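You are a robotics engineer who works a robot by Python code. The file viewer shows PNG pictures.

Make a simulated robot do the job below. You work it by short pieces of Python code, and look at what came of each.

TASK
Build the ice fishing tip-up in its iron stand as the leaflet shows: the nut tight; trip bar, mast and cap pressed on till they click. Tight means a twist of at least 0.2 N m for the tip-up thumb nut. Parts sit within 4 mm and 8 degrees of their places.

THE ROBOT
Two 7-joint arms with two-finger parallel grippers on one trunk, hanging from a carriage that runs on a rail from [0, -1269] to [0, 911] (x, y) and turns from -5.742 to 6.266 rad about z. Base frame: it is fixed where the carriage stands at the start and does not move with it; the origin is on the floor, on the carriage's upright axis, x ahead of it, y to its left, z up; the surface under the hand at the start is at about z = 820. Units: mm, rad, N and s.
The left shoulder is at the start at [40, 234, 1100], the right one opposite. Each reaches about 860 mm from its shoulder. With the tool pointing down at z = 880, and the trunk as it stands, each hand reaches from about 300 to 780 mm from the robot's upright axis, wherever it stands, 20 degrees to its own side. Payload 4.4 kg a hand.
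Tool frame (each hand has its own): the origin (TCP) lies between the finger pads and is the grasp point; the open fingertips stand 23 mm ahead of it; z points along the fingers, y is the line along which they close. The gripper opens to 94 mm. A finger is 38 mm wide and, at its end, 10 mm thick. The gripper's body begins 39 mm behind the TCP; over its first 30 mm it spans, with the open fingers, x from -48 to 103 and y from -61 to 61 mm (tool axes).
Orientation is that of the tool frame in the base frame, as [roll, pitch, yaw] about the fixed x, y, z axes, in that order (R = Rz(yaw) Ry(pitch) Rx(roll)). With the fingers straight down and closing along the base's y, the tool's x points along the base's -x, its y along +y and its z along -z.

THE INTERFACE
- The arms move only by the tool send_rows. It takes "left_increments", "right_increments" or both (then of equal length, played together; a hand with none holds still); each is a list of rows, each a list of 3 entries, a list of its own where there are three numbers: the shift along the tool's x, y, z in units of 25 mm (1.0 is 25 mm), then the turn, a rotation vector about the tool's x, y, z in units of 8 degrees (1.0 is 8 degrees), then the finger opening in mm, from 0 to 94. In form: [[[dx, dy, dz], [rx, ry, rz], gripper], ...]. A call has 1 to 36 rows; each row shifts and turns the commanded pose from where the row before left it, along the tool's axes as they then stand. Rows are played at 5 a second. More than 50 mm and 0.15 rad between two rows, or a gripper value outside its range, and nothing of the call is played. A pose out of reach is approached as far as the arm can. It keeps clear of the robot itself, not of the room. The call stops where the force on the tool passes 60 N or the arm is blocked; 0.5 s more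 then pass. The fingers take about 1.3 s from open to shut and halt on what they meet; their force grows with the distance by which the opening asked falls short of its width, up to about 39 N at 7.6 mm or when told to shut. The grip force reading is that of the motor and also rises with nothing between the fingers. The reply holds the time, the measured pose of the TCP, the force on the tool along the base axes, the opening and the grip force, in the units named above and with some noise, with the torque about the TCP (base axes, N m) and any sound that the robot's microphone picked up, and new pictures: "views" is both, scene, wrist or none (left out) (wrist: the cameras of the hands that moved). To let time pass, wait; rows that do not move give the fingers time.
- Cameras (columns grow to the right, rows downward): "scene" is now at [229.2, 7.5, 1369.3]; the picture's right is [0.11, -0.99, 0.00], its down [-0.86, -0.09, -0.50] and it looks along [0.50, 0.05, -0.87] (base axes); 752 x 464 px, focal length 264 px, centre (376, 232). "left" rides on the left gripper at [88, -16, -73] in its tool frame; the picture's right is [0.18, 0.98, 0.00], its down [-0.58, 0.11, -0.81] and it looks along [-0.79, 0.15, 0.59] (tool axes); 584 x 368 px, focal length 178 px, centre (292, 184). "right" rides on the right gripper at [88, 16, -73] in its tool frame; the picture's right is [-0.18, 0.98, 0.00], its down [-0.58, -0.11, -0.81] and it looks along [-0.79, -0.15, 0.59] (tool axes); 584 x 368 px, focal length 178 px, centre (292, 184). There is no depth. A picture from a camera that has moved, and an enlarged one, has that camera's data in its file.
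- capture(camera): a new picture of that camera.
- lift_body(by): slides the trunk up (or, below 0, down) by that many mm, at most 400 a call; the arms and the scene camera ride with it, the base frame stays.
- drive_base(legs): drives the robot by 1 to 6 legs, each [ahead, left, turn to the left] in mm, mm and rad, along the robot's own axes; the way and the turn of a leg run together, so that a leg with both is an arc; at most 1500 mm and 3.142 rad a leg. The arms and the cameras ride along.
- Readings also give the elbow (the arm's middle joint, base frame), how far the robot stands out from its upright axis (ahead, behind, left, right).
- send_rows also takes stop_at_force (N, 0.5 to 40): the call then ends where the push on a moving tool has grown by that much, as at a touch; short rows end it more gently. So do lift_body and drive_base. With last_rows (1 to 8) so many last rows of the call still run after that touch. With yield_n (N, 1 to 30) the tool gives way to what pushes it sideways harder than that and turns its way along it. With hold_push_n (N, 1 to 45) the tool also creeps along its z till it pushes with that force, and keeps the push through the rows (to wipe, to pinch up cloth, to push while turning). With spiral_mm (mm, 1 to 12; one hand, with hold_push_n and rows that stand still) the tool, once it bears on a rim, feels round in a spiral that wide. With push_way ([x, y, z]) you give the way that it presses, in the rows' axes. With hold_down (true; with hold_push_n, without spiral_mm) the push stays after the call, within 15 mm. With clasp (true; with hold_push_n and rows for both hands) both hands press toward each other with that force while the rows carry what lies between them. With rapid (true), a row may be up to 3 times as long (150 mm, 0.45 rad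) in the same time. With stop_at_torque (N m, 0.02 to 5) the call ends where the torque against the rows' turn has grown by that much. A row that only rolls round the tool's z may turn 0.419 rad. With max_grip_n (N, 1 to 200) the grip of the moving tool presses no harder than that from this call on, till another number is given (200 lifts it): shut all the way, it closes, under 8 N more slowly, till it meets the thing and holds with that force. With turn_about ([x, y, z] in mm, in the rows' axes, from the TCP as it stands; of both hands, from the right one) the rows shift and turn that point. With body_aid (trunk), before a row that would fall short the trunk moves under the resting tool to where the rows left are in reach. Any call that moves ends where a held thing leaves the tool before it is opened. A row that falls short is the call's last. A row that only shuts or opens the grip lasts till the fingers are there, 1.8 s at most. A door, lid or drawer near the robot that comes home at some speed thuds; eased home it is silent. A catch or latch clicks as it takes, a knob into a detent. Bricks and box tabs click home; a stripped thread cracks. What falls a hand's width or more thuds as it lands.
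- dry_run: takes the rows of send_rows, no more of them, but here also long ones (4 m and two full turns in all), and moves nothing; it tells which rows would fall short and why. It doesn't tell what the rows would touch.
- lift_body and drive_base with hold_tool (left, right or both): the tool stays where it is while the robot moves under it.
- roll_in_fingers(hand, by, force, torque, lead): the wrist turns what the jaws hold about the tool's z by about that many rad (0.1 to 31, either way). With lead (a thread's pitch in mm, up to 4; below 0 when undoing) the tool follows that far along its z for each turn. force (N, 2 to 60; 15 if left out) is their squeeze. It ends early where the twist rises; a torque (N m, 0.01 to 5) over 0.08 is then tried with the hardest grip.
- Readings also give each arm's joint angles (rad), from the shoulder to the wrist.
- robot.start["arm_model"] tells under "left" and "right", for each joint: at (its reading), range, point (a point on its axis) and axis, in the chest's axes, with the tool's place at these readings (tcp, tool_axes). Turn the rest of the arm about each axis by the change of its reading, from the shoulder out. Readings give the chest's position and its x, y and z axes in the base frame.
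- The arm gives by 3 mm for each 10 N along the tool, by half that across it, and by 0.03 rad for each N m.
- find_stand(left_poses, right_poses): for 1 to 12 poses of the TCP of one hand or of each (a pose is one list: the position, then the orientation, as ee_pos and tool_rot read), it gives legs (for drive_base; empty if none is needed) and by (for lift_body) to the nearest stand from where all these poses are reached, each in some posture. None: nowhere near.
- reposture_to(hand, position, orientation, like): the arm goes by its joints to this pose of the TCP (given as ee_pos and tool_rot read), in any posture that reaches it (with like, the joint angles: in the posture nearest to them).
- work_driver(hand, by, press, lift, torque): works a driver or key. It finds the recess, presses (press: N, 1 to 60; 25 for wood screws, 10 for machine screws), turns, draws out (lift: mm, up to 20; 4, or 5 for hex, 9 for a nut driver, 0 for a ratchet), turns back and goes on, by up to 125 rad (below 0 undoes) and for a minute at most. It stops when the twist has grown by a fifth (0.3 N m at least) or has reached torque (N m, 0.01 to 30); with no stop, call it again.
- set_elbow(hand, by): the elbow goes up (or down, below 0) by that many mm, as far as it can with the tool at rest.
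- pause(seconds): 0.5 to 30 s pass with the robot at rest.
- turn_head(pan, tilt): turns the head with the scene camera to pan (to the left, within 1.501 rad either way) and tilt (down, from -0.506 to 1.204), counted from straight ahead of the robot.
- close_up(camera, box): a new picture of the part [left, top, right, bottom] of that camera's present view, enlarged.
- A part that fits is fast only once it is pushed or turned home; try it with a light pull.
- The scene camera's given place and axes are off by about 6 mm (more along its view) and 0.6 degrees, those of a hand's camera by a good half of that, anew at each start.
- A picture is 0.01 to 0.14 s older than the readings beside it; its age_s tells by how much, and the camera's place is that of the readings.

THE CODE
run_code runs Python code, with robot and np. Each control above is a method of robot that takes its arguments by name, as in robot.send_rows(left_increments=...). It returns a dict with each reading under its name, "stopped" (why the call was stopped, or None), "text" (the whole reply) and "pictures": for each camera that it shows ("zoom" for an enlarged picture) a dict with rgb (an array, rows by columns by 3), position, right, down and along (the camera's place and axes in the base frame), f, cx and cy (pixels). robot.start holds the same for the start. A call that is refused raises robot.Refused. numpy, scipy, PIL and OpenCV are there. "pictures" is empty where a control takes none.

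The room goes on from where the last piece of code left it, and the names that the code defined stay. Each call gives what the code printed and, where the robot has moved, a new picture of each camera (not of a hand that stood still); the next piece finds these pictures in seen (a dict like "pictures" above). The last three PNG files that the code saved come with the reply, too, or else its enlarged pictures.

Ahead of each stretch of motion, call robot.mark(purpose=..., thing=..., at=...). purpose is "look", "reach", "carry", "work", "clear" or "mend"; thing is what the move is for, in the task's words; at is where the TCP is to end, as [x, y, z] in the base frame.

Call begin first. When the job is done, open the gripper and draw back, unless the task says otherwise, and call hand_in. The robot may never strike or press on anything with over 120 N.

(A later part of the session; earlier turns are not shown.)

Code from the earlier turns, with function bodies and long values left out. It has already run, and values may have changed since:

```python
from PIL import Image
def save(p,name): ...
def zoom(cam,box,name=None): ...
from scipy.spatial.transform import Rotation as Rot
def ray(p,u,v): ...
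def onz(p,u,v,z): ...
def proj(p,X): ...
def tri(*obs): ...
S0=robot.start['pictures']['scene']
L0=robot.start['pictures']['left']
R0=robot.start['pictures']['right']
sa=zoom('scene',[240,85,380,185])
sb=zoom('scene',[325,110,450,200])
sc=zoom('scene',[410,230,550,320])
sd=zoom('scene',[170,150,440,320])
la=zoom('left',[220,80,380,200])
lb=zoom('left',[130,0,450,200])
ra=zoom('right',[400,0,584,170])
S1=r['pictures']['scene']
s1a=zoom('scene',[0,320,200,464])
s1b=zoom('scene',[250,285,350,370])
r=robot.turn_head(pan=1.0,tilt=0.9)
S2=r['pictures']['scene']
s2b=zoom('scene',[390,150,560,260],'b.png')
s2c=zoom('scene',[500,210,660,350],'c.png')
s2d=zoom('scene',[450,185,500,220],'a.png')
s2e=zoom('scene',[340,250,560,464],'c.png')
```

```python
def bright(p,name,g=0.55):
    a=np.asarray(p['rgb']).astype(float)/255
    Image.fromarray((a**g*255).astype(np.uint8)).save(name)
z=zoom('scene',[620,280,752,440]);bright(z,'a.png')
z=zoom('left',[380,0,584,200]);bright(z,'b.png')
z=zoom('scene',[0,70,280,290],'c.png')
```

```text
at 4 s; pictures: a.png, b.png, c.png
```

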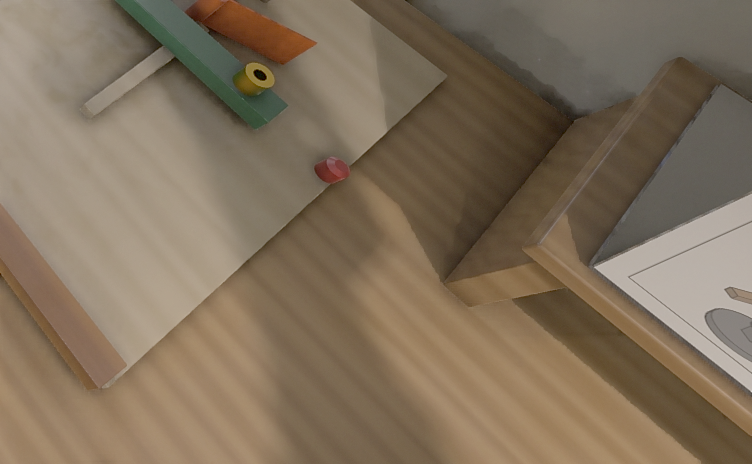

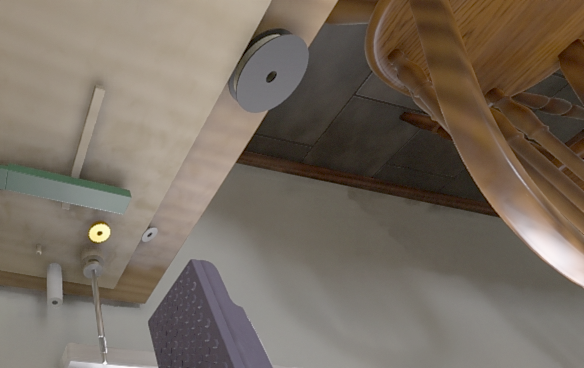

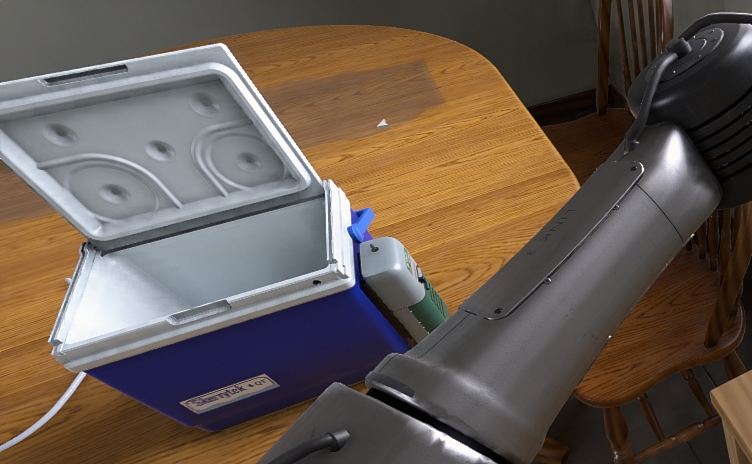

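```python
z=zoom('scene',[200,290,450,464]);bright(z,'a.png')
z=zoom('left',[220,120,370,190]);bright(z,'b.png')
z=zoom('right',[0,0,260,170]);bright(z,'c.png')
```

```text
at 4 s; pictures: a.png, b.png, c.png
```

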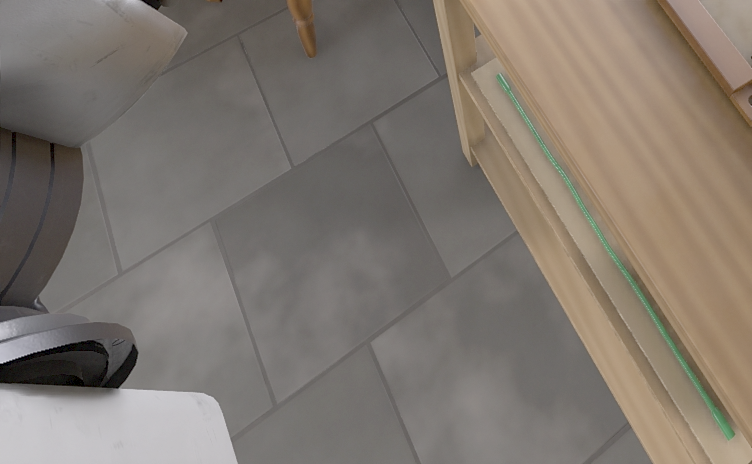

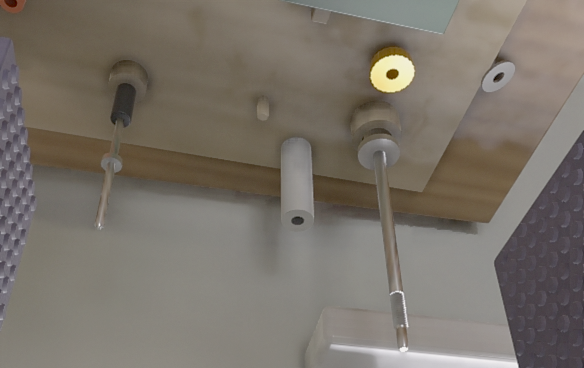

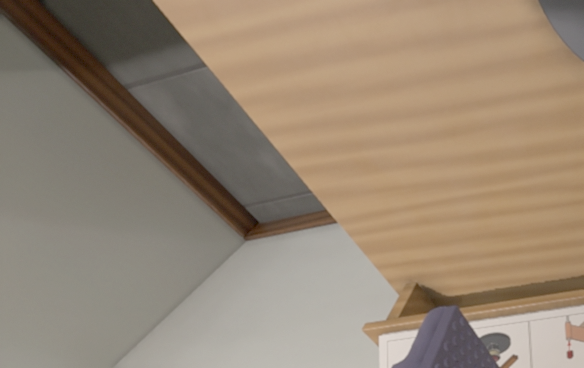

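```python
s2f=zoom('scene',[505,140,575,185],'a.png')
lc=zoom('left',[280,170,370,226],'b.png')
s2g=zoom('scene',[400,250,550,420],'c.png')
```

```text
at 4 s; pictures: a.png, b.png, c.png
```

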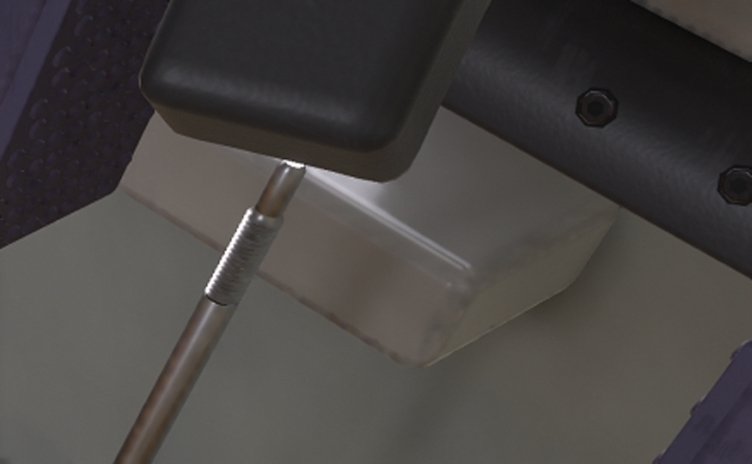

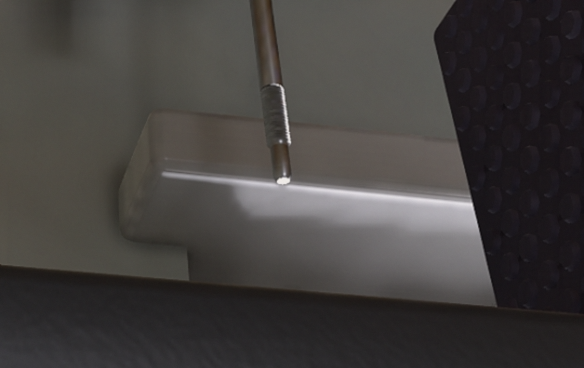

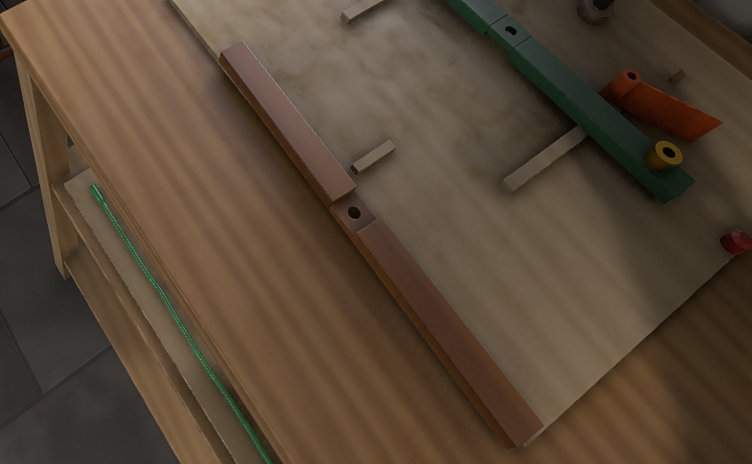

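```python
from scipy.optimize import least_squares
OBS=[]  # (cam, pic, name,u,v)
def add(cam,p,**pts):
    q={k:v for k,v in p.items() if k!='rgb'}
    for n,(u,v) in pts.items(): OBS.append((cam,q,n,u,v))
add('scene',sa,nut=(280,354),ghole=(497,431),tube=(366,183),sptop=(197,16),mtop=(550,147),washer=(167,363),fhole=(651,381),bfl=(239,241),tfl=(153,210))
add('scene',sb,gsock=(381,358),cap=(519,391),fhole=(282,295),ghole=(110,350),bfr=(543,209),ftip=(408,273),mtop=(169,35))
add('scene',sc,red=(117,321),stand=(512,205))
add('scene',sd,spool=(159,180),bhole=(460,297),bnl=(165,268))
add('left',la,nut=(356,143),ghole=(181,50),tube=(281,258),sptop=(364,359),mtop=(125,263),washer=(439,145),fhole=(55,86),bfl=(381,235),tfl=(431,260))
add('left',lb,gsock=(110,155),cap=(52,136),spool=(518,76),bfr=(90,241))
add('left',lc,sptop=(284,181),sillb=(150,113),sillt=(160,173))
add('right',ra,nut=(546,207),ghole=(433,181),tube=(462,320),mtop=(402,348),fhole=(315,239),gsock=(276,212),cap=(177,217),ftip=(238,268))
add('scene',s1a,gsock=(351,218),fhole=(203,283),cap=(496,114),bfr=(392,6),ftip=(312,150))
add('scene',s1b,stand=(375,171))
add('scene',s2b,spool=(117,302),nut=(449,282),tube=(634,209),washer=(358,229),bfl=(483,181),tfl=(434,119),bnl=(43,399))
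add('scene',s2c,ghole=(192,169),gsock=(383,318),fhole=(338,224),mtop=(399,33),ftip=(448,281),bfr=(597,319),cap=(472,423))
add('scene',s2d,washer=(321,256),nut=(608,422),bfl=(713,102))
add('scene',s2f,sillb=(422,367),sillt=(470,272),sptop=(294,162))
add('scene',s2g,bhole=(354,213))
add('scene',s2e,red=(564,450))
CAMS=['scene','left','right']
CAL={c:np.zeros(6) for c in CAMS}
def fix(cam,p,cal=None):
    c=CAL[cam] if cal is None else cal
    Rc=np.array([p['right'],p['down'],p['along']]).T
    q=dict(p); q['position']=np.array(p['position'])+Rc@c[:3]
    R2=Rc@Rot.from_rotvec(c[3:6]).as_matrix()
    q['right'],q['down'],q['along']=R2.T
    return q
PTS={}
EXTRA=[]
def bundle(verbose=True):
    names=sorted({o[2] for o in OBS if sum(1 for k in OBS if k[2]==o[2])>1})
    X0=[tri(*[(fix(o[0],o[1]),o[3],o[4]) for o in OBS if o[2]==n])[0] for n in names]
    sig={'scene':np.array([4,4,6,.007,.007,.007]),'left':np.array([2.2,2.2,3.5,.004,.004,.004]),'right':np.array([2.2,2.2,3.5,.004,.004,.004])}
    obs=[o for o in OBS if o[2] in names]
    def res(x,raw=False):
        cal={c:x[6*i:6*i+6]*sig[c] for i,c in enumerate(CAMS)}
        P={n:x[18+3*i:21+3*i] for i,n in enumerate(names)}
        out=[];rw=[]
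        for cam,p,n,u,v in obs:
            q=fix(cam,p,cal[cam]); o,d=ray(q,u,v)
            w=P[n]-o; dist=np.linalg.norm(w); e=w-d*(w@d)
            rw.append(np.linalg.norm(e))
            out+=list(e/np.hypot(0.3,dist*0.0015))
        if raw: return cal,P,rw
        for f in EXTRA: out+=list(f(cal,P))
        return np.concatenate([out,x[:18]])
    s=least_squares(res,np.concatenate([np.zeros(18)]+X0),loss='soft_l1',f_scale=2)
    cal,P,rw=res(s.x,True)
    CAL.update(cal);PTS.update(P)
    C=np.linalg.pinv(s.jac.T@s.jac);sd_=np.sqrt(np.diag(C))
    if verbose:
        for i,c in enumerate(CAMS): print(c,cal[c][:3],np.degrees(cal[c][3:]),'sd',sd_[6*i:6*i+3]*sig[c][:3])
        for i,n in enumerate(names): print(n,P[n],'sd',sd_[18+3*i:21+3*i],'res',np.round([e for e,o in zip(rw,obs) if o[2]==n],1))
bundle()
```

```text
scene [ 2.46  0.87 -0.26] [0.25 0.09 0.2 ] sd [1.01 1.85 1.38]
left [-1.67  0.92  1.99] [-0.04 -0.07 -0.04] sd [1.71 1.62 2.73]
right [ 4.02 -0.69  2.62] [ 0.08  0.06 -0.08] sd [2.39 1.73 2.89]
bfl [840.62 358.39 828.82] sd [9.64 5.25 8.72] res [0.6 1.2 1.2 1.1]
bfr [827.29 -59.75 827.27] sd [5.28 1.95 4.81] res [0.1 0.3 0.9 0.6]
bhole [456.69 117.31 842.36] sd [ 5.69  2.18 12.08] res [0.5 0.5]
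bnl [464.82 373.43 825.53] sd [ 6.77  8.75 14.11] res [0.1 0.1]
cap [680.27 -49.55 838.87] sd [3.74 1.5  4.35] res [2.8 1.3 1.5 2.1 0.7]
fhole [709.87  73.16 866.86] sd [3.87 1.56 4.01] res [0.1 0.3 0.2 0.2 0.3 0.3]
ftip [730.31  11.68 867.85] sd [4.27 1.59 4.31] res [0.3 0.4 0.6 0.4]
ghole [675.68 155.48 854.83] sd [3.68 1.81 4.12] res [0.5 0.2 0.2 0.2 0.1]
gsock [670.78  20.43 870.19] sd [3.55 1.4  3.96] res [0.2 0.2 0.2 0.3 0.4]
mtop [775.99 132.19 960.93] sd [4.35 1.86 3.4 ] res [0.9 0.4 0.4 0.5 0.4]
nut [733.3  297.76 841.27] sd [4.46 2.84 4.6 ] res [0.4 0.3 0.4 0.3 0.2]
red [407.89 -88.86 829.64] sd [ 4.96  3.18 13.72] res [0. 0.]
sillb [841.71 274.58 951.89] sd [19.03  5.96 13.56] res [0.2 0.7]
sillt [852.39 280.38 972.4 ] sd [25.12  7.73 16.3 ] res [0.4 1. ]
spool [541.56 401.22 840.81] sd [3.   3.53 4.89] res [0.6 0.3 0.3]
sptop [ 787.05  304.13 1013.35] sd [12.07  5.57  7.84] res [0.2 0.6 0.5 0.2]
stand [ 459.56 -237.94  865.34] sd [4.78 3.69 9.27] res [0.1 0.1]
tfl [875.49 430.18 818.69] sd [12.89  8.12 11.36] res [0.4 0.2 0. ]
tube [817.92 252.67 898.59] sd [5.11 2.65 4.17] res [0.5 0.5 1.3 0.3]
washer [733.47 372.55 825.54] sd [5.74 4.13 6.35] res [0.3 0.2 0.6 0.3]
at 4 s; pictures: none, as the robot has not moved
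```

```python
from scipy.spatial.transform import Slerp
R00=np.diag([-1.,1,-1])
def ori(yaw,tilt=0,roll=0):
    return (Rot.from_euler('z',yaw,degrees=True)*Rot.from_euler('y',-tilt,degrees=True)*Rot.from_euler('x',roll,degrees=True)).as_matrix()@R00
def rpy(R): return [float(a) for a in Rot.from_matrix(R).as_euler('xyz')]
LAST={}
def upd(r):
    LAST.update({k:v for k,v in r.items() if k!='pictures'}); return r
upd(r)
def pose(h): return np.array(LAST[h+'_ee_pos'],float),Rot.from_euler('xyz',LAST[h+'_tool_rot']).as_matrix()
GRIP={'left':94.,'right':94.}
def ytr(R):
    a=Rot.from_matrix(R@R00).as_euler('ZYX',degrees=True); return np.array([a[0],-a[1],a[2]])
def show(h,r=None):
    p,R=pose(h)
    print(h,'t',LAST['time'],'pos',p,'ytr',ytr(R),'F',LAST[h+'_ft_force'],'M',LAST[h+'_moment'],'w',LAST[h+'_gripper_width'],'gf',LAST[h+'_grip_force'],'q',LAST[h+'_joint angles'],'elbow',LAST[h+'_elbow'],'stopped',LAST['stopped'])
    for l in LAST['text'].split('\n'):
        if not l.startswith(('time','left_','right_','trunk','robot x','stands out','chest','head pan')): print('  >',l)
def plan(h,wps,grip=None,v=42.,w=0.135,smooth=3,start=None,gspan=(0,0.7)):
    p0,Ra=pose(h) if start is None else start
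    P=[p0]+[np.array(a[0],float) for a in wps]; Rs=[Ra]
    for a in wps: Rs.append(Rs[-1] if a[1] is None else a[1])
    T=[0]
    for i in range(1,len(P)):
        vv=wps[i-1][2] if len(wps[i-1])>2 else v
        T.append(T[-1]+max(np.linalg.norm(P[i]-P[i-1])/vv,Rot.from_matrix(Rs[i-1].T@Rs[i]).magnitude()/w,1e-3))
    T=np.array(T);P=np.array(P);sl=Slerp(T,Rot.from_matrix(Rs))
    n=int(np.ceil(T[-1]+smooth-1e-6)); n=max(n,1)
    ts=np.linspace(0,T[-1]+smooth,n+1)[1:]
    rows=[];path=[];pp,Rp=p0,Ra
    g0=GRIP[h];g1=g0 if grip is None else grip
    for k,t in enumerate(ts):
        tt=np.clip(t-np.linspace(0,smooth,15),0,T[-1])
        p=np.array([np.interp(tt,T,P[:,j]).mean() for j in range(3)]);R=sl(tt).mean().as_matrix()
        d=Rp.T@(p-pp)/25; rv=np.degrees(Rot.from_matrix(Rp.T@R).as_rotvec())/8
        g=g1 if (k+1)/n>gspan[0] else g0
        rows.append([d.tolist(),rv.tolist(),float(g)]);path.append((p,R));pp,Rp=p,R
    return rows,path
def send(h,rows,quiet=False,**kw):
    for i in range(0,len(rows),36):
        r=upd(robot.send_rows(**{h+'_increments':rows[i:i+36]},**kw))
        GRIP[h]=rows[i:i+36][-1][2]
        if r['stopped']: break
    if not quiet: show(h)
    return r
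def move(h,wps,grip=None,v=42.,smooth=3,gspan=(0,1),**kw):
    rows,path=plan(h,wps,grip,v,smooth=smooth,gspan=gspan)
    return send(h,rows,**kw)
def dry(h,wps,**kw):
    rows,path=plan(h,wps,**kw)
    if len(rows)>36: rows,path=plan(h,[(a[0],a[1]) for a in wps],v=100,w=0.32,smooth=1)
    t=robot.dry_run(**{h+'_increments':rows})['text']; print(len(rows),'rows:',t)
def grip(h,g,**kw): return send(h,[[[0,0,0],[0,0,0],float(g)]],**kw)
def P6(p,R): return [float(a) for a in p]+rpy(R)
lp=[P6([787,304,985],ori(0)),P6([787,304,1050],ori(0)),P6([459,-238,1060],ori(-90)),P6([541,401,850],ori(30,35)),P6([408,-89,845],ori(-45)),P6([818,253,885],ori(0,30)),P6([733,372,845],ori(-90,22)),P6([776,132,940],ori(0)),P6([459,-373,1130],ori(-90))]
print(robot.find_stand(left_poses=lp)['text'])
print(robot.find_stand(left_poses=lp,right_poses=[P6([459,-335,985],ori(0,60))])['text'])
```

```text
legs: [[0.0, 75.3, 0.0], [0.0, 0.0, -1.047]]
by: 0.0
legs: [[0.0, 75.3, 0.0], [0.0, 0.0, -1.047]]
by: 0.0
at 4 s; pictures: scene
```

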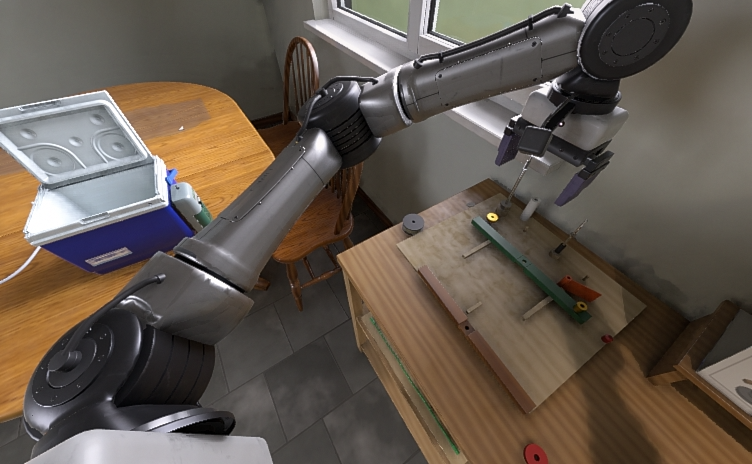

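```python
AM=robot.start['arm_model']
def fk(h,q,chest=(0,0,1100),head=0):
    m=AM[h];R=np.eye(3);t=np.zeros(3);pts=[]
    for i in range(7):
        a=np.array(m['axis'][i]);p=np.array(m['point'][i])
        pts.append(R@p+t)
        Ri=Rot.from_rotvec(a*(q[i]-m['at'][i])).as_matrix()
        t=R@(p-Ri@p)+t;R=R@Ri
    Rz=Rot.from_euler('z',head).as_matrix();c=np.array(chest,float)
    return Rz@(R@np.array(m['tcp'])+t)+c,Rz@R@np.array(m['tool_axes']).T,[Rz@p+c for p in pts]
def ik(h,p,R,chest,head,q0=None):
    m=AM[h];rg=np.array(m['range']);q0=np.clip(np.array(m['at'] if q0 is None else q0),rg[:,0]+.02,rg[:,1]-.02)
    mid=rg.mean(1);hw=(rg[:,1]-rg[:,0])/2
    def f(q):
        a,b,_=fk(h,q,chest,head)
        return np.concatenate([(a-p),200*Rot.from_matrix(b.T@R).as_rotvec(),0.5*((q-mid)/hw)**5,0.05*(q-q0)])
    s=least_squares(f,q0,bounds=(rg[:,0],rg[:,1]),max_nfev=60)
    return s.x,np.linalg.norm(s.fun[:6]),np.min(hw-abs(s.x-mid)),fk(h,s.x,chest,head)[2][3]
for head,y0,z0 in [(-0.6,0,1130),(-0.8,40,1130),(-1.0,75,1130)]:
    print(head,y0)
    for a in lp:
        q,e,mg,el=ik('left',np.array(a[:3]),Rot.from_euler('xyz',a[3:]).as_matrix(),(0,y0,z0),head)
        print('  ',a[:3],q,round(e,1),round(mg,2),el.round())
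    for p,R in [([459,-335,985],ori(0,60)),([340,-350,970],ori(40,60)),([408,-89,845],ori(30))]:
        q,e,mg,el=ik('right',np.array(p),R,(0,y0,z0),head)
        print('  R',p,q,round(e,1),round(mg,2),el.round())
```

```text
-0.6 0
   [787.0, 304.0, 985.0] [ 1.7   1.3  -1.7   1.06  1.6  -1.58  0.36] 0.0 0.43 [ 471.  389. 1143.]
   [787.0, 304.0, 1050.0] [ 1.73  1.28 -1.53  1.03  1.51 -1.76  0.34] 0.0 0.25 [ 475.  382. 1153.]
   [459.0, -238.0, 1060.0] [ 1.9   0.42 -1.75  1.69  1.86 -1.49  0.26] 0.0 0.51 [ 515.   84. 1238.]
   [541.0, 401.0, 850.0] [ 0.92  1.99 -1.67  2.19  0.55 -0.91  1.92] 0.0 0.32 [ 283.  520. 1202.]
   [408.0, -89.0, 845.0] [ 1.38  0.77 -1.75  2.2   1.27 -1.41  1.28] 0.0 0.31 [ 535.  206. 1069.]
   [818.0, 253.0, 885.0] [ 1.1   1.34 -1.28  1.35  1.16 -0.97  0.73] 0.0 1.04 [ 455.  407. 1087.]
   [733.0, 372.0, 845.0] [ 0.73  1.46 -1.04  1.04  2.07 -1.24 -1.56] 0.0 0.77 [ 420.  444. 1091.]
   [776.0, 132.0, 940.0] [ 1.48  1.09 -1.5   1.21  1.54 -1.54  0.71] 0.0 0.47 [ 509.  321. 1113.]
   [459.0, -373.0, 1130.0] [ 1.96  0.01 -1.78  1.04  2.01 -1.6   0.02] 0.0 0.4 [ 438.  -47. 1268.]
  R [459, -335, 985] [ 1.19  0.55 -1.29  1.98  0.53 -1.02  0.91] 0.0 0.54 [  64. -533. 1012.]
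  R [340, -350, 970] [ 1.05  0.89 -1.17  2.09  1.55 -0.69 -0.3 ] 0.0 0.43 [ -65. -572. 1014.]
  R [408, -89, 845] [ 1.39 -0.1  -1.73  1.58  1.38 -1.43  0.59] 0.0 0.3 [ 238. -364. 1057.]
-0.8 40
   [787.0, 304.0, 985.0] [ 0.97  1.6  -0.94  1.25  1.58 -1.6   0.46] 0.0 0.4 [ 481.  419. 1136.]
   [787.0, 304.0, 1050.0] [ 1.62  1.56 -1.37  1.22  1.48 -1.81  0.44] 0.0 0.2 [ 487.  412. 1138.]
   [459.0, -238.0, 1060.0] [ 1.92  0.59 -1.79  1.75  1.85 -1.5   0.35] 0.0 0.51 [ 543.   78. 1236.]
   [541.0, 401.0, 850.0] [ 0.91  2.16 -1.85  2.28  0.42 -0.88  2.14] 0.0 0.23 [ 326.  511. 1236.]
   [408.0, -89.0, 845.0] [ 1.35  0.91 -1.72  2.25  1.25 -1.41  1.39] 0.0 0.26 [ 566.  190. 1069.]
   [818.0, 253.0, 885.0] [ 1.04  1.61 -1.36  1.5   1.19 -0.87  0.9 ] 0.0 0.96 [ 477.  424. 1127.]
   [733.0, 372.0, 845.0] [ 1.35  1.75 -1.85  1.22  2.23 -1.08 -1.56] 0.0 0.63 [ 437.  463. 1130.]
   [776.0, 132.0, 940.0] [ 1.54  1.36 -1.61  1.37  1.58 -1.5   0.81] 0.0 0.51 [ 530.  346. 1125.]
   [459.0, -373.0, 1130.0] [ 1.95  0.19 -1.78  1.11  1.97 -1.62  0.12] 0.0 0.39 [ 468.  -47. 1264.]
  R [459, -335, 985] [ 1.21  0.35 -1.29  1.75  0.67 -0.88  0.68] 0.0 0.75 [  25. -467. 1010.]
  R [340, -350, 970] [ 1.01  0.61 -1.03  1.83  1.67 -0.92 -0.56] 0.0 0.68 [ -81. -488.  972.]
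  R [408, -89, 845] [ 1.34 -0.22 -1.69  1.45  1.35 -1.48  0.38] 0.0 0.18 [ 183. -323. 1044.]
-1.0 75
   [787.0, 304.0, 985.0] [ 1.13  1.88 -1.28  1.36  1.73 -1.47  0.49] 0.0 0.54 [ 486.  428. 1176.]
   [787.0, 304.0, 1050.0] [ 1.19  1.87 -1.12  1.33  1.66 -1.68  0.49] 0.0 0.33 [ 487.  428. 1174.]
   [459.0, -238.0, 1060.0] [ 1.93  0.78 -1.8   1.82  1.82 -1.54  0.44] 0.0 0.47 [ 569.   70. 1225.]
   [541.0, 401.0, 850.0] [ 0.85  2.3  -2.03  2.32  0.25 -0.82  2.39] 0.0 0.19 [ 371.  482. 1270.]
   [408.0, -89.0, 845.0] [ 1.28  1.08 -1.67  2.31  1.23 -1.41  1.48] 0.0 0.2 [ 590.  176. 1070.]
   [818.0, 253.0, 885.0] [ 1.06  1.85 -1.54  1.59  1.22 -0.76  1.01] 0.0 0.71 [ 494.  421. 1167.]
   [733.0, 372.0, 845.0] [ 1.69  2.07 -2.    1.31  2.   -1.17 -1.46] 0.0 0.5 [ 426.  480. 1099.]
   [776.0, 132.0, 940.0] [ 0.97  1.62 -1.09  1.48  1.61 -1.46  0.87] 0.0 0.55 [ 543.  358. 1137.]
   [459.0, -373.0, 1130.0] [ 1.93  0.4  -1.74  1.2   1.89 -1.67  0.22] 0.0 0.34 [ 499.  -51. 1251.]
  R [459, -335, 985] [ 1.3   0.15 -1.38  1.49  0.88 -0.71  0.47] 0.0 0.55 [   0. -403. 1035.]
  R [340, -350, 970] [ 1.06  0.33 -1.02  1.54  1.75 -1.07 -0.78] 0.0 0.73 [ -82. -411.  967.]
  R [408, -89, 845] [ 1.27 -0.37 -1.64  1.3   1.3  -1.53  0.15] 0.0 0.04 [ 136. -269. 1029.]
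at 4 s; pictures: none, as the robot has not moved
```

```python
robot.mark(purpose='reach',thing='spindle',at=[787,304,985])
r=upd(robot.drive_base(legs=[[0,0,-0.6]],hold_tool='left'))
print(r['text'])
```

```text
time: 9.5
left_ee_pos: [565.1, 193.5, 1143.9]
left_tool_rot: [-3.14, -0.001, 3.14]
left_ft_force: [-0.1, 0.4, 0.7]
left_moment: [0.01, -0.02, 0.01]
left_gripper_width: 93.9
left_grip_force: 0.1
left_joint angles: [2.625, 1.435, -2.096, 1.93, 1.894, -2.007, 1.133]
left_elbow: [417.9, 442.6, 1160.5]
right_ee_pos: [287.5, -505.6, 1145.3]
right_tool_rot: [3.14, -0.002, 2.542]
right_ft_force: [-0.1, 0.3, 0.7]
right_moment: [0.01, 0.02, -0.01]
right_gripper_width: 94.0
right_grip_force: 0.1
right_joint angles: [1.759, 0.763, -1.248, 1.634, 1.751, -2.011, 0.932]
right_elbow: [3.3, -572.9, 1164.3]
trunk travel left (down, up): [-316.0, 454.0]
robot x, y, heading: [-0.2, -0.8, -0.599]
stands out: [577.0, 94.0, 672.0, 551.0]
chest position: [0.1, 0.1, 1099.4]
chest axes: [[0.8248, -0.5654, -0.0001], [0.5654, 0.8248, 0.0001], [0.0001, -0.0001, 1.0]]
head pan, tilt: [1.002, 0.902]
at 10 s; pictures: scene, right
```

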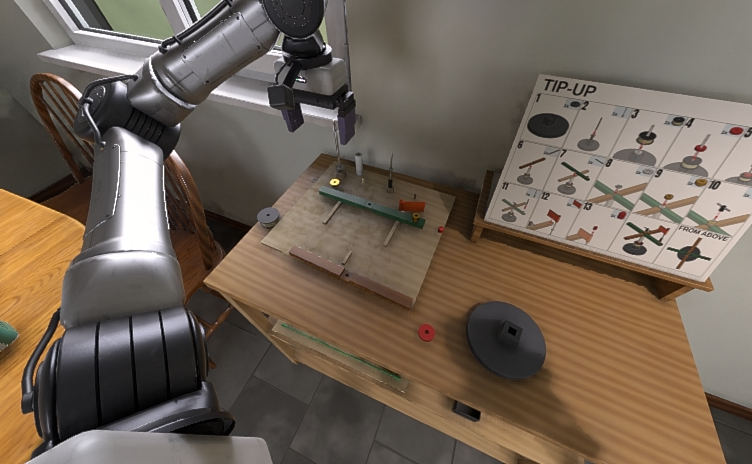

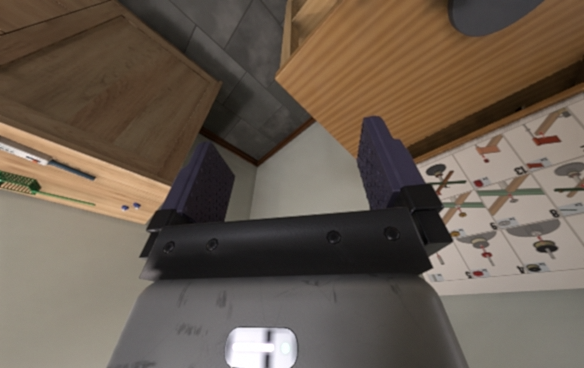

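```python
S3=seen['scene']
z=zoom('scene',[615,100,752,190],'a.png')
z=zoom('scene',[590,155,752,235],'b.png')
z=zoom('scene',[610,205,735,285],'c.png')
```

```text
at 10 s; pictures: a.png, b.png, c.png
```

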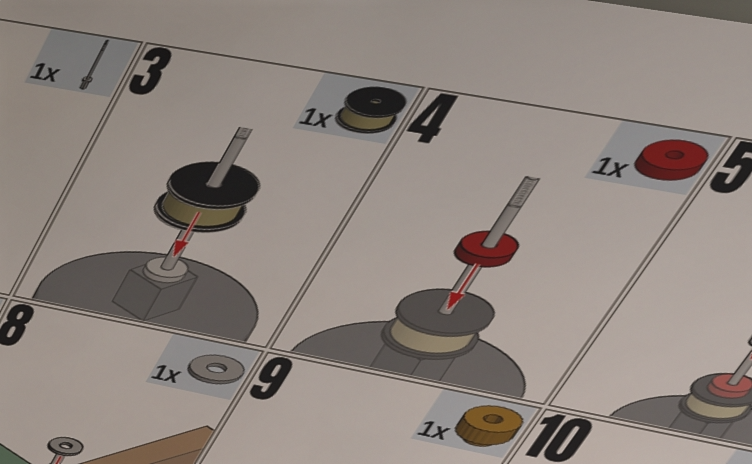

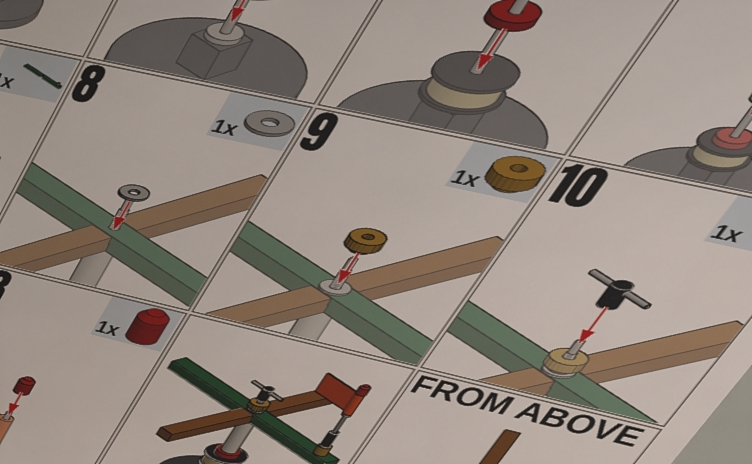

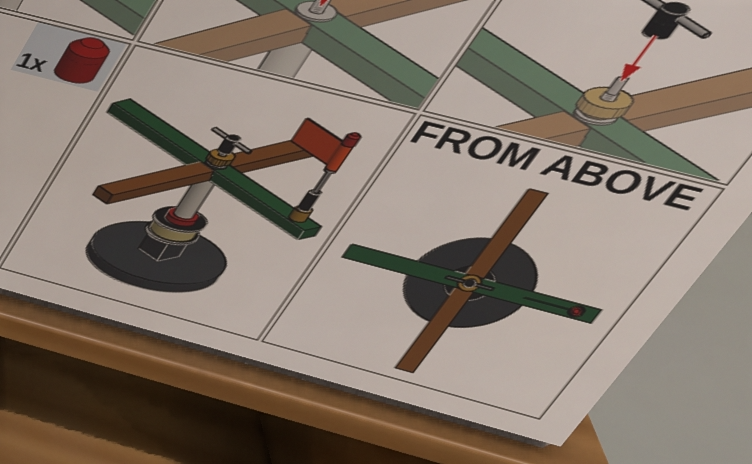

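```python
s3a=zoom('scene',[410,295,555,385]);bright(s3a,'a.png')
s3b=zoom('scene',[290,110,460,245],'b.png')
z=zoom('right',[400,60,584,180]);bright(z,'c.png')
```

```text
at 10 s; pictures: a.png, b.png, c.png
```

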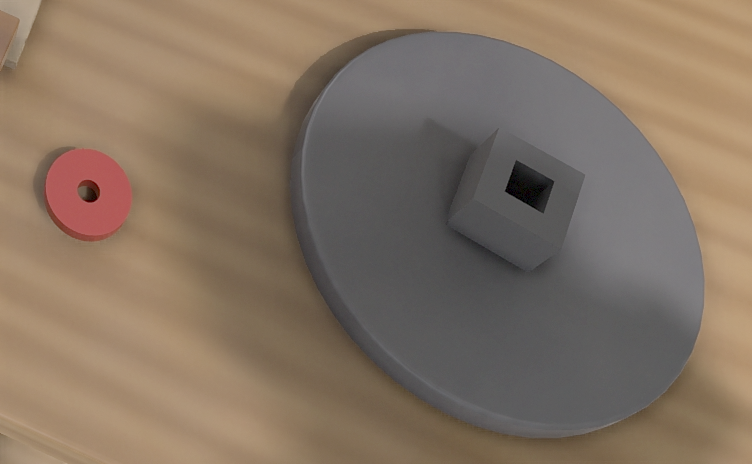

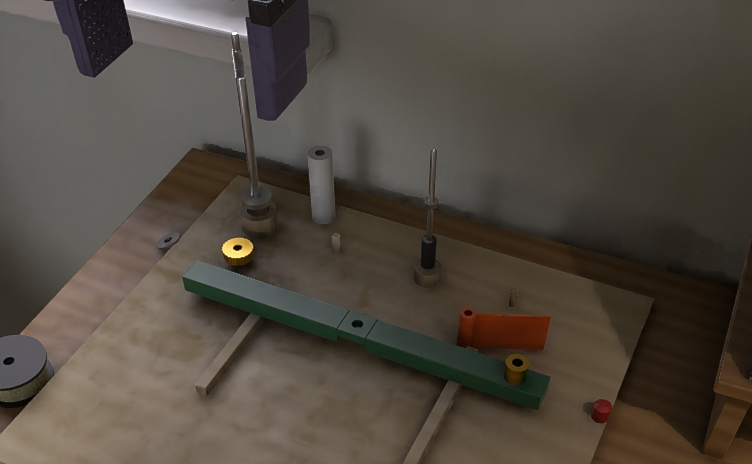

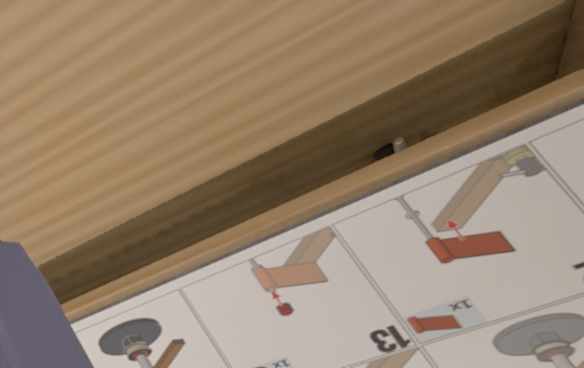

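```python
rb=zoom('right',[490,85,570,135]);bright(rb,'a.png',0.45)
rc=zoom('right',[390,0,584,190]);bright(rc,'b.png')
s3c=zoom('scene',[460,190,720,320]);bright(s3c,'c.png')
print(onz(z,398,145,826),onz(z,378,154,826))
```

```text
[ 769.  -221.6  826. ] [ 768.83 -232.3   826.  ]
at 10 s; pictures: a.png, b.png, c.png
```

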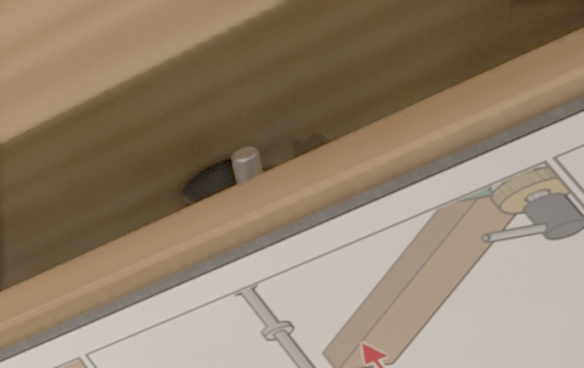

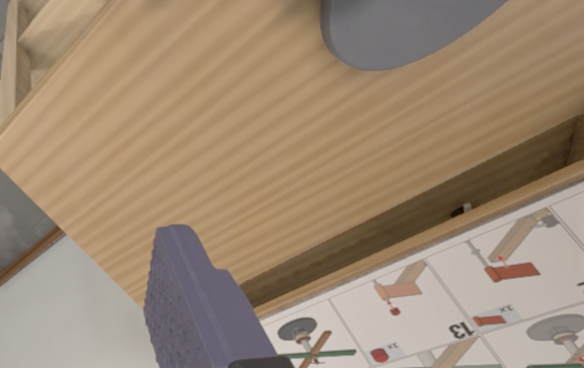

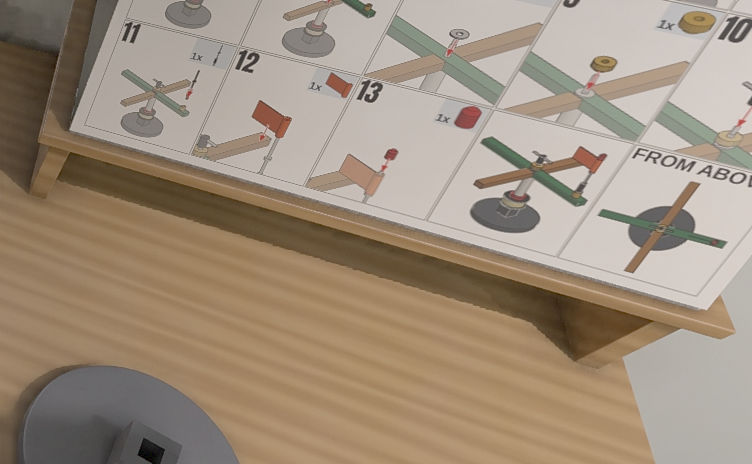

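```python
def synth(p,box):
    H,W=p['rgb'].shape[:2]
    s=min(W/(box[2]-box[0]),H/(box[3]-box[1]));cu=(box[0]+box[2])/2;cv=(box[1]+box[3])/2
    cu=np.clip(cu,W/2/s,W-W/2/s);cv=np.clip(cv,H/2/s,H-H/2/s)
    q={k:v for k,v in p.items() if k!='rgb'};q['f']=p['f']*s;q['cx']=W/2+(p['cx']-cu)*s;q['cy']=H/2+(p['cy']-cv)*s
    return q
R3=seen['right'] if 'right' in seen else None
print(synth(R3,[390,0,584,190]),rc['f'],rc['cx'],rc['cy'])
add('scene',s3a,red=(89,191),stand=(529,186))
add('scene',s3b,nut=(237,247),tube=(320,152),sptop=(235,34),mtop=(434,149),ghole=(357,323),fhole=(468,313),gsock=(517,362),washer=(168,240),bfl=(238,176),bfr=(654,297),tfl=(193,149),ftip=(549,316),spool=(9,361))
add('scene',synth(S0,[400,100,560,220]),legL=(243,361),legL2=(265,364),ristL=(254,281),leafL=(288,269),legLt=(291,298))
add('scene',s3c,legL=(29,194),legL2=(45,198),ristL=(39,136),leafL=(69,130),legLt=(68,152),legR=(597,368),legR2=(577,361),ristR=(736,332),leafR=(706,309))
add('scene',synth(S0,[420,170,720,380]),legR=(482,84),legR2=(469,82),ristR=(566,40),leafR=(549,31))
add('scene',synth(S2,[620,280,752,440]),legL=(443,283),legL2=(468,306),ristL=(535,246),leafL=(594,266))
add('right',synth(R0,[100,0,440,170]),legL=(443,179),legL2=(429,180),legR=(152,226),ristR=(116,262),leafR=(129,268))
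add('left',synth(L0,[0,40,200,290]),legL=(175,37),legL2=(165,35),leafL=(118,66))
bundle()
```

```text
{'position': array([ 222.9, -441.7, 1217.6]), 'right': array([ 0.71,  0.71, -0.  ]), 'down': array([ 0.42, -0.42,  0.81]), 'along': array([ 0.57, -0.57, -0.59]), 'f': 345.1452631578947, 'cx': np.float64(18.442105263157885), 'cy': np.float64(356.37894736842105), 'age_s': 0.026} 345.1 18.4 356.4
scene [ 2.62  1.73 -0.02] [0.29 0.06 0.19] sd [0.85 1.53 1.15]
left [-1.03  0.55  0.61] [-0.03 -0.18 -0.02] sd [1.45 1.51 1.66]
right [ 2.32 -0.68  1.56] [0.21 0.15 0.  ] sd [1.73 1.66 1.69]
bfl [842.12 359.17 826.72] sd [6.6  3.73 6.03] res [0.2 1.2 1.1 1.2 0.8]
bfr [824.09 -59.22 829.89] sd [3.14 1.57 3.02] res [0.  0.1 1.1 0.4 1.3]
bhole [455.95 117.1  843.11] sd [ 5.34  2.02 11.45] res [0.4 0.4]
bnl [463.8  372.41 826.76] sd [ 6.41  8.4  13.56] res [0. 0.]
cap [678.56 -49.56 839.73] sd [2.15 1.29 2.64] res [3.2 1.6 2.1 2.4 1.2]
fhole [708.27  73.02 867.61] sd [2.12 1.29 2.38] res [0.2 0.1 0.2 0.3 0.3 0.6 0.2]
ftip [729.56  11.99 867.69] sd [2.5  1.36 2.65] res [0.2 0.1 0.7 0.1 0.8]
ghole [674.04 155.2  855.86] sd [2.06 1.37 2.49] res [0.5 0.1 0.2 0.2 0.2 0.2]
gsock [669.23  20.37 870.94] sd [1.93 1.17 2.31] res [0.3 0.2 0.2 0.2 0.2 0.6]
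leafL [ 677.79 -136.72  914.55] sd [2.27 1.45 2.48] res [0.6 0.1 0.9 0.1]
leafR [ 675.41 -555.08  918.08] sd [7.96 9.54 8.56] res [1.  1.5 0.8]
legL [ 680.39 -128.8   823.45] sd [2.14 1.36 2.63] res [1.7 2.  1.3 1.6 0.7]
legL2 [ 683.17 -144.99  818.2 ] sd [2.13 1.36 2.61] res [1.4 0.6 0.7 0.3 0.5]
legLt [ 670.21 -142.28  897.49] sd [ 9.56  2.69 10.08] res [0. 0.]
legR [ 676.97 -559.13  825.31] sd [6.32 7.47 8.14] res [0.6 0.9 0.5]
legR2 [ 683.09 -552.41  819.11] sd [13.54 14.94 15.89] res [0.3 0.3]
mtop [774.61 131.93 961.44] sd [2.47 1.47 2.2 ] res [0.7 0.3 0.4 0.4 0.3 0.2]
nut [731.21 297.01 842.91] sd [2.66 1.95 2.89] res [0.5 0.3 0.4 0.3 0.2 0.3]
red [408.24 -89.16 827.85] sd [2.28 1.26 6.08] res [0.1 0.1 0.1]
ristL [ 664.35 -115.76  913.62] sd [5.61 1.86 5.85] res [1.3 1.2 0.2]
ristR [ 663.81 -566.69  917.1 ] sd [7.07 8.96 7.81] res [0.9 1.2 0.3]
sillb [839.54 273.92 952.93] sd [17.8   5.4  12.72] res [0.3 0.7]
sillt [849.97 279.64 973.54] sd [23.38  7.08 15.18] res [0.4 1.1]
spool [540.35 400.43 842.06] sd [1.94 2.46 3.37] res [0.5 0.1 0.2 0.1]
sptop [ 784.05  303.1  1014.8 ] sd [6.49 3.23 4.3 ] res [0.3 0.5 0.6 0.1 0.5]
stand [ 458.97 -237.41  865.91] sd [3.98 2.92 7.81] res [0.1 0.1 0.1]
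tfl [875.55 430.46 817.85] sd [8.87 5.74 7.83] res [0.6 0.3 0.3 0.6]
tube [816.05 252.12 899.61] sd [3.06 1.93 2.71] res [0.6 0.5 1.3 0.3 0.2]
washer [731.68 371.73 826.83] sd [3.93 2.95 4.5 ] res [0.3 0.3 0.5 0.3 0.3]
at 10 s; pictures: none, as the robot has not moved
```

```python
WATCH=([352,-402,978],ori(47,55))
dry('right',[WATCH])
dry('left',[([784,303,1065],ori(0))])
q,e,mg,el=ik('right',np.array(WATCH[0]),WATCH[1],(0,0,1100),-0.6,LAST['right_joint angles']);print(q,e,mg,el)
print(np.array(WATCH[0])+WATCH[1]@[88,16,-73])
```

```text
16 rows: every row is in reach
10 rows: every row is in reach
[ 1.02  0.82 -0.9   1.9   1.76 -1.06 -0.56] 0.0012359234764846108 0.6119796772956667 [ -43.24 -564.91  972.17]
[ 265.09 -471.74  947.79]
at 10 s; pictures: scene
```

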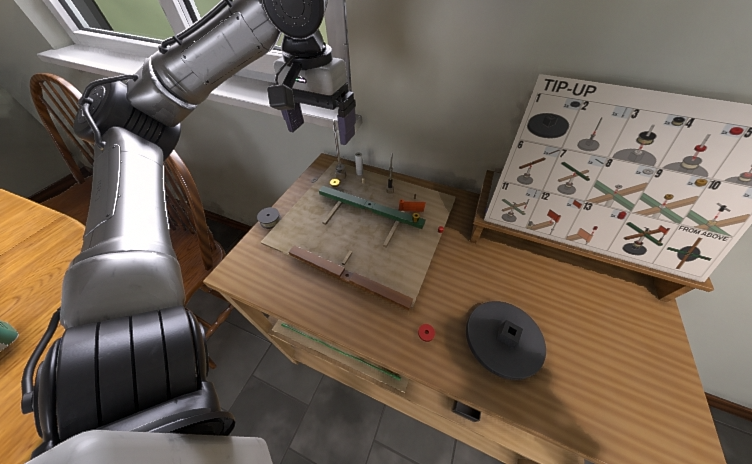

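```python
print('sideboard',onz(S1,470,152,820),onz(S1,440,272,0))
robot.mark(purpose='look',thing='trip bar under the riser',at=WATCH[0])
r=move('right',[WATCH])
```

```text
sideboard [  310.21 -1175.42   820.  ] [  286.47 -1147.49     0.  ]
right t 13.0 pos [ 350.9 -403.   978.2] ytr [46.9  54.77 -0.26] F [0.4, 0.3, 0.0] M [0.0, -0.03, 0.02] w 94.0 gf 0.2 q [1.162, 0.878, -1.11, 1.902, 1.85, -0.939, -0.588] elbow [-50.0, -572.3, 1011.0] stopped None
  > right joints allow a turn about the tool's z of: [4.189, -2.443]
at 13 s; pictures: scene, right
```

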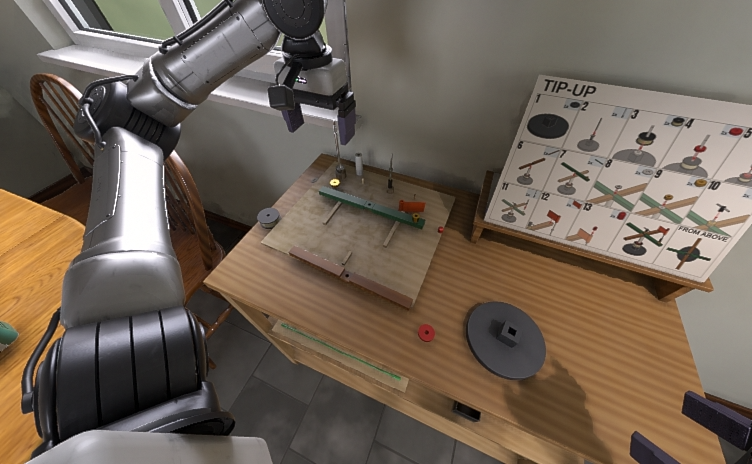

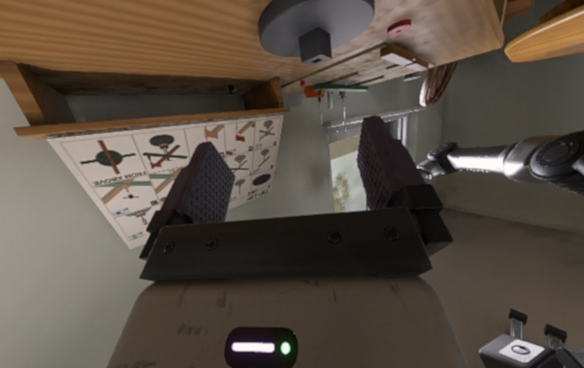

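```python
import cv2
def fix(cam,p,cal=None):
    c=CAL[cam] if cal is None else cal
    Rv=np.array([p['right'],p['down'],p['along']]).T
    Rc=p.get('Rc',Rv)
    q=dict(p); q['position']=np.array(p['position'])+Rc@c[:3]
    R2=Rot.from_rotvec(Rc@c[3:6]).as_matrix()@Rv
    q['right'],q['down'],q['along']=R2.T
    return q
def look(cam,X,size,name=None,g=0.7,up=(0,0,1),W=800,H=600):
    base=robot.capture(camera=cam)['pictures'][cam]
    X=np.array(X,float);o=np.array(base['position']);bf=fix(cam,base)
    u,v=proj(bf,X);a=ray(base,u,v)[1];dist=np.linalg.norm(X-o)
    rt=np.cross(a,np.array(up,float));rt/=np.linalg.norm(rt);dn=np.cross(a,rt)
    q=dict(position=o,right=rt,down=dn,along=a,f=W*dist/size,cx=W/2,cy=H/2,Rc=np.array([base['right'],base['down'],base['along']]).T,cam=cam)
    cs=np.array([proj(base,o+100*ray(q,*c)[1]) for c in [(0,H/2),(W,H/2),(W/2,0),(W/2,H),(W*.12,H*.12),(W*.88,H*.12),(W*.12,H*.88),(W*.88,H*.88)]])
    h,w=base['rgb'].shape[:2]
    box=[int(max(0,cs[:,0].min())),int(max(0,cs[:,1].min())),int(min(w,cs[:,0].max()+1)),int(min(h,cs[:,1].max()+1))]
    z=zoom(cam,box)
    Kz=np.array([[z['f'],0,z['cx']-.5],[0,z['f'],z['cy']-.5],[0,0,1]]);Kq=np.array([[q['f'],0,q['cx']-.5],[0,q['f'],q['cy']-.5],[0,0,1]])
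    Hm=Kz@np.array([z['right'],z['down'],z['along']])@np.array([rt,dn,a]).T@np.linalg.inv(Kq)
    im=cv2.warpPerspective(np.asarray(z['rgb']).astype(np.uint8),Hm,(W,H),flags=cv2.INTER_CUBIC|cv2.WARP_INVERSE_MAP)
    q['rgb']=((im/255.)**g*255).astype(np.uint8)
    if cam!='scene': q['tcp']=pose(cam)
    if name: save(q,name)
    return q
def F(q): return fix(q['cam'],q)
def circ(c,r,n=(0,0,1),k=48):
    n=np.array(n,float);n/=np.linalg.norm(n);a=np.cross(n,[0.3,1,0.1]);a/=np.linalg.norm(a);b=np.cross(n,a)
    t=np.linspace(0,2*np.pi,k+1)[:,None];return np.array(c)+r*(np.cos(t)*a+np.sin(t)*b)
def over(q,curves,name,col=(0,255,0)):
    im=np.ascontiguousarray(q['rgb']).copy()
    for c in curves:
        uv=proj(F(q),np.atleast_2d(c))-.5
        if len(uv)==1: cv2.drawMarker(im,tuple(int(round(a)) for a in uv[0]),(0,255,255),cv2.MARKER_CROSS,12,1)
        else: cv2.polylines(im,[np.round(uv*16).astype(np.int32)],False,col,1,cv2.LINE_AA,4)
    Image.fromarray(im).save(name)
w1=look('right',[795,-228,826],130,'a.png',0.45)
w2=look('right',[459,-237,860],80,'b.png',0.55)
w3=look('scene',[459,-237,866],80,'c.png',0.55)
```

```text
at 13 s; pictures: a.png, b.png, c.png
```

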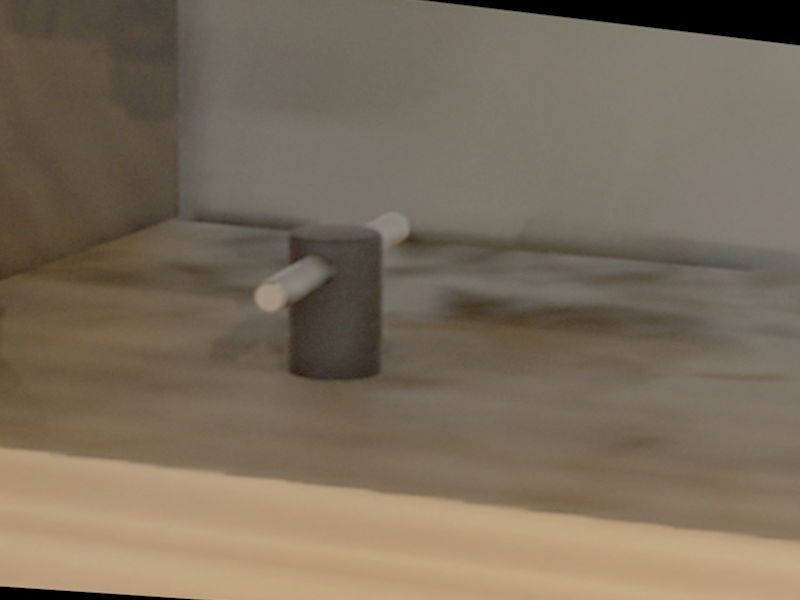

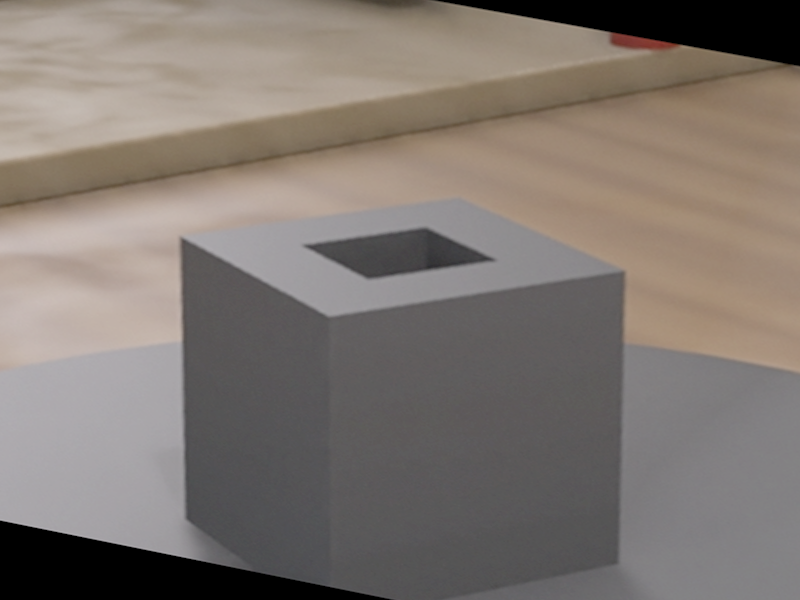

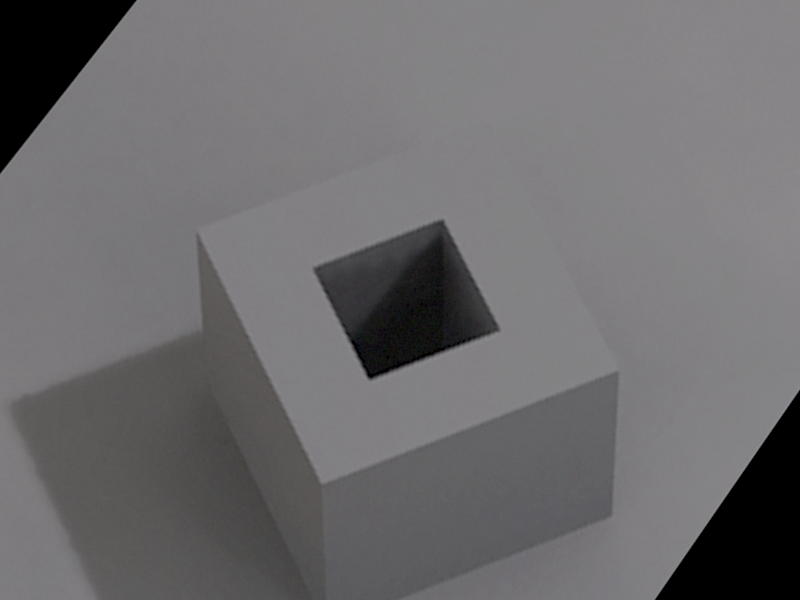

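```python
add('right',w2,h1=(428,228),h2=(496,260),h3=(368,279),h4=(303,245),o1=(462,198),o3=(332,317),o4=(181,237),stand=(399,252.5))
add('scene',w3,h1=(313,268),h2=(444,219),h3=(500,329),h4=(369,380),o1=(197,232),o3=(619,371),o4=(323,484),stand=(406.5,299))
add('right',w1,tb_near=(270,297))
add('right',rb,tb_near=(245,155))
robot.mark(purpose='reach',thing='spindle',at=[784,303,985])
r=move('left',[([778,301,1065],ori(0))],grip=40)
l1=look('left',[784,303,1000],70,'a.png')
l2=look('left',[784,303,850],60,'b.png',0.5)
l3=look('left',[770,290,850],260,'c.png')
```

```text
left t 15.3 pos [ 778.1  302.2 1064.1] ytr [-0.15 -0.23 -0.26] F [0.8, 0.2, -0.1] M [-0.07, -0.01, 0.0] w 40.3 gf 0.1 q [2.227, 1.234, -2.155, 1.031, 1.728, -1.714, 0.346] elbow [465.9, 383.0, 1175.4] stopped None
  > left joints allow a turn about the tool's z of: [3.316, -2.618]
at 15 s; pictures: scene, left, a.png, b.png, c.png
```

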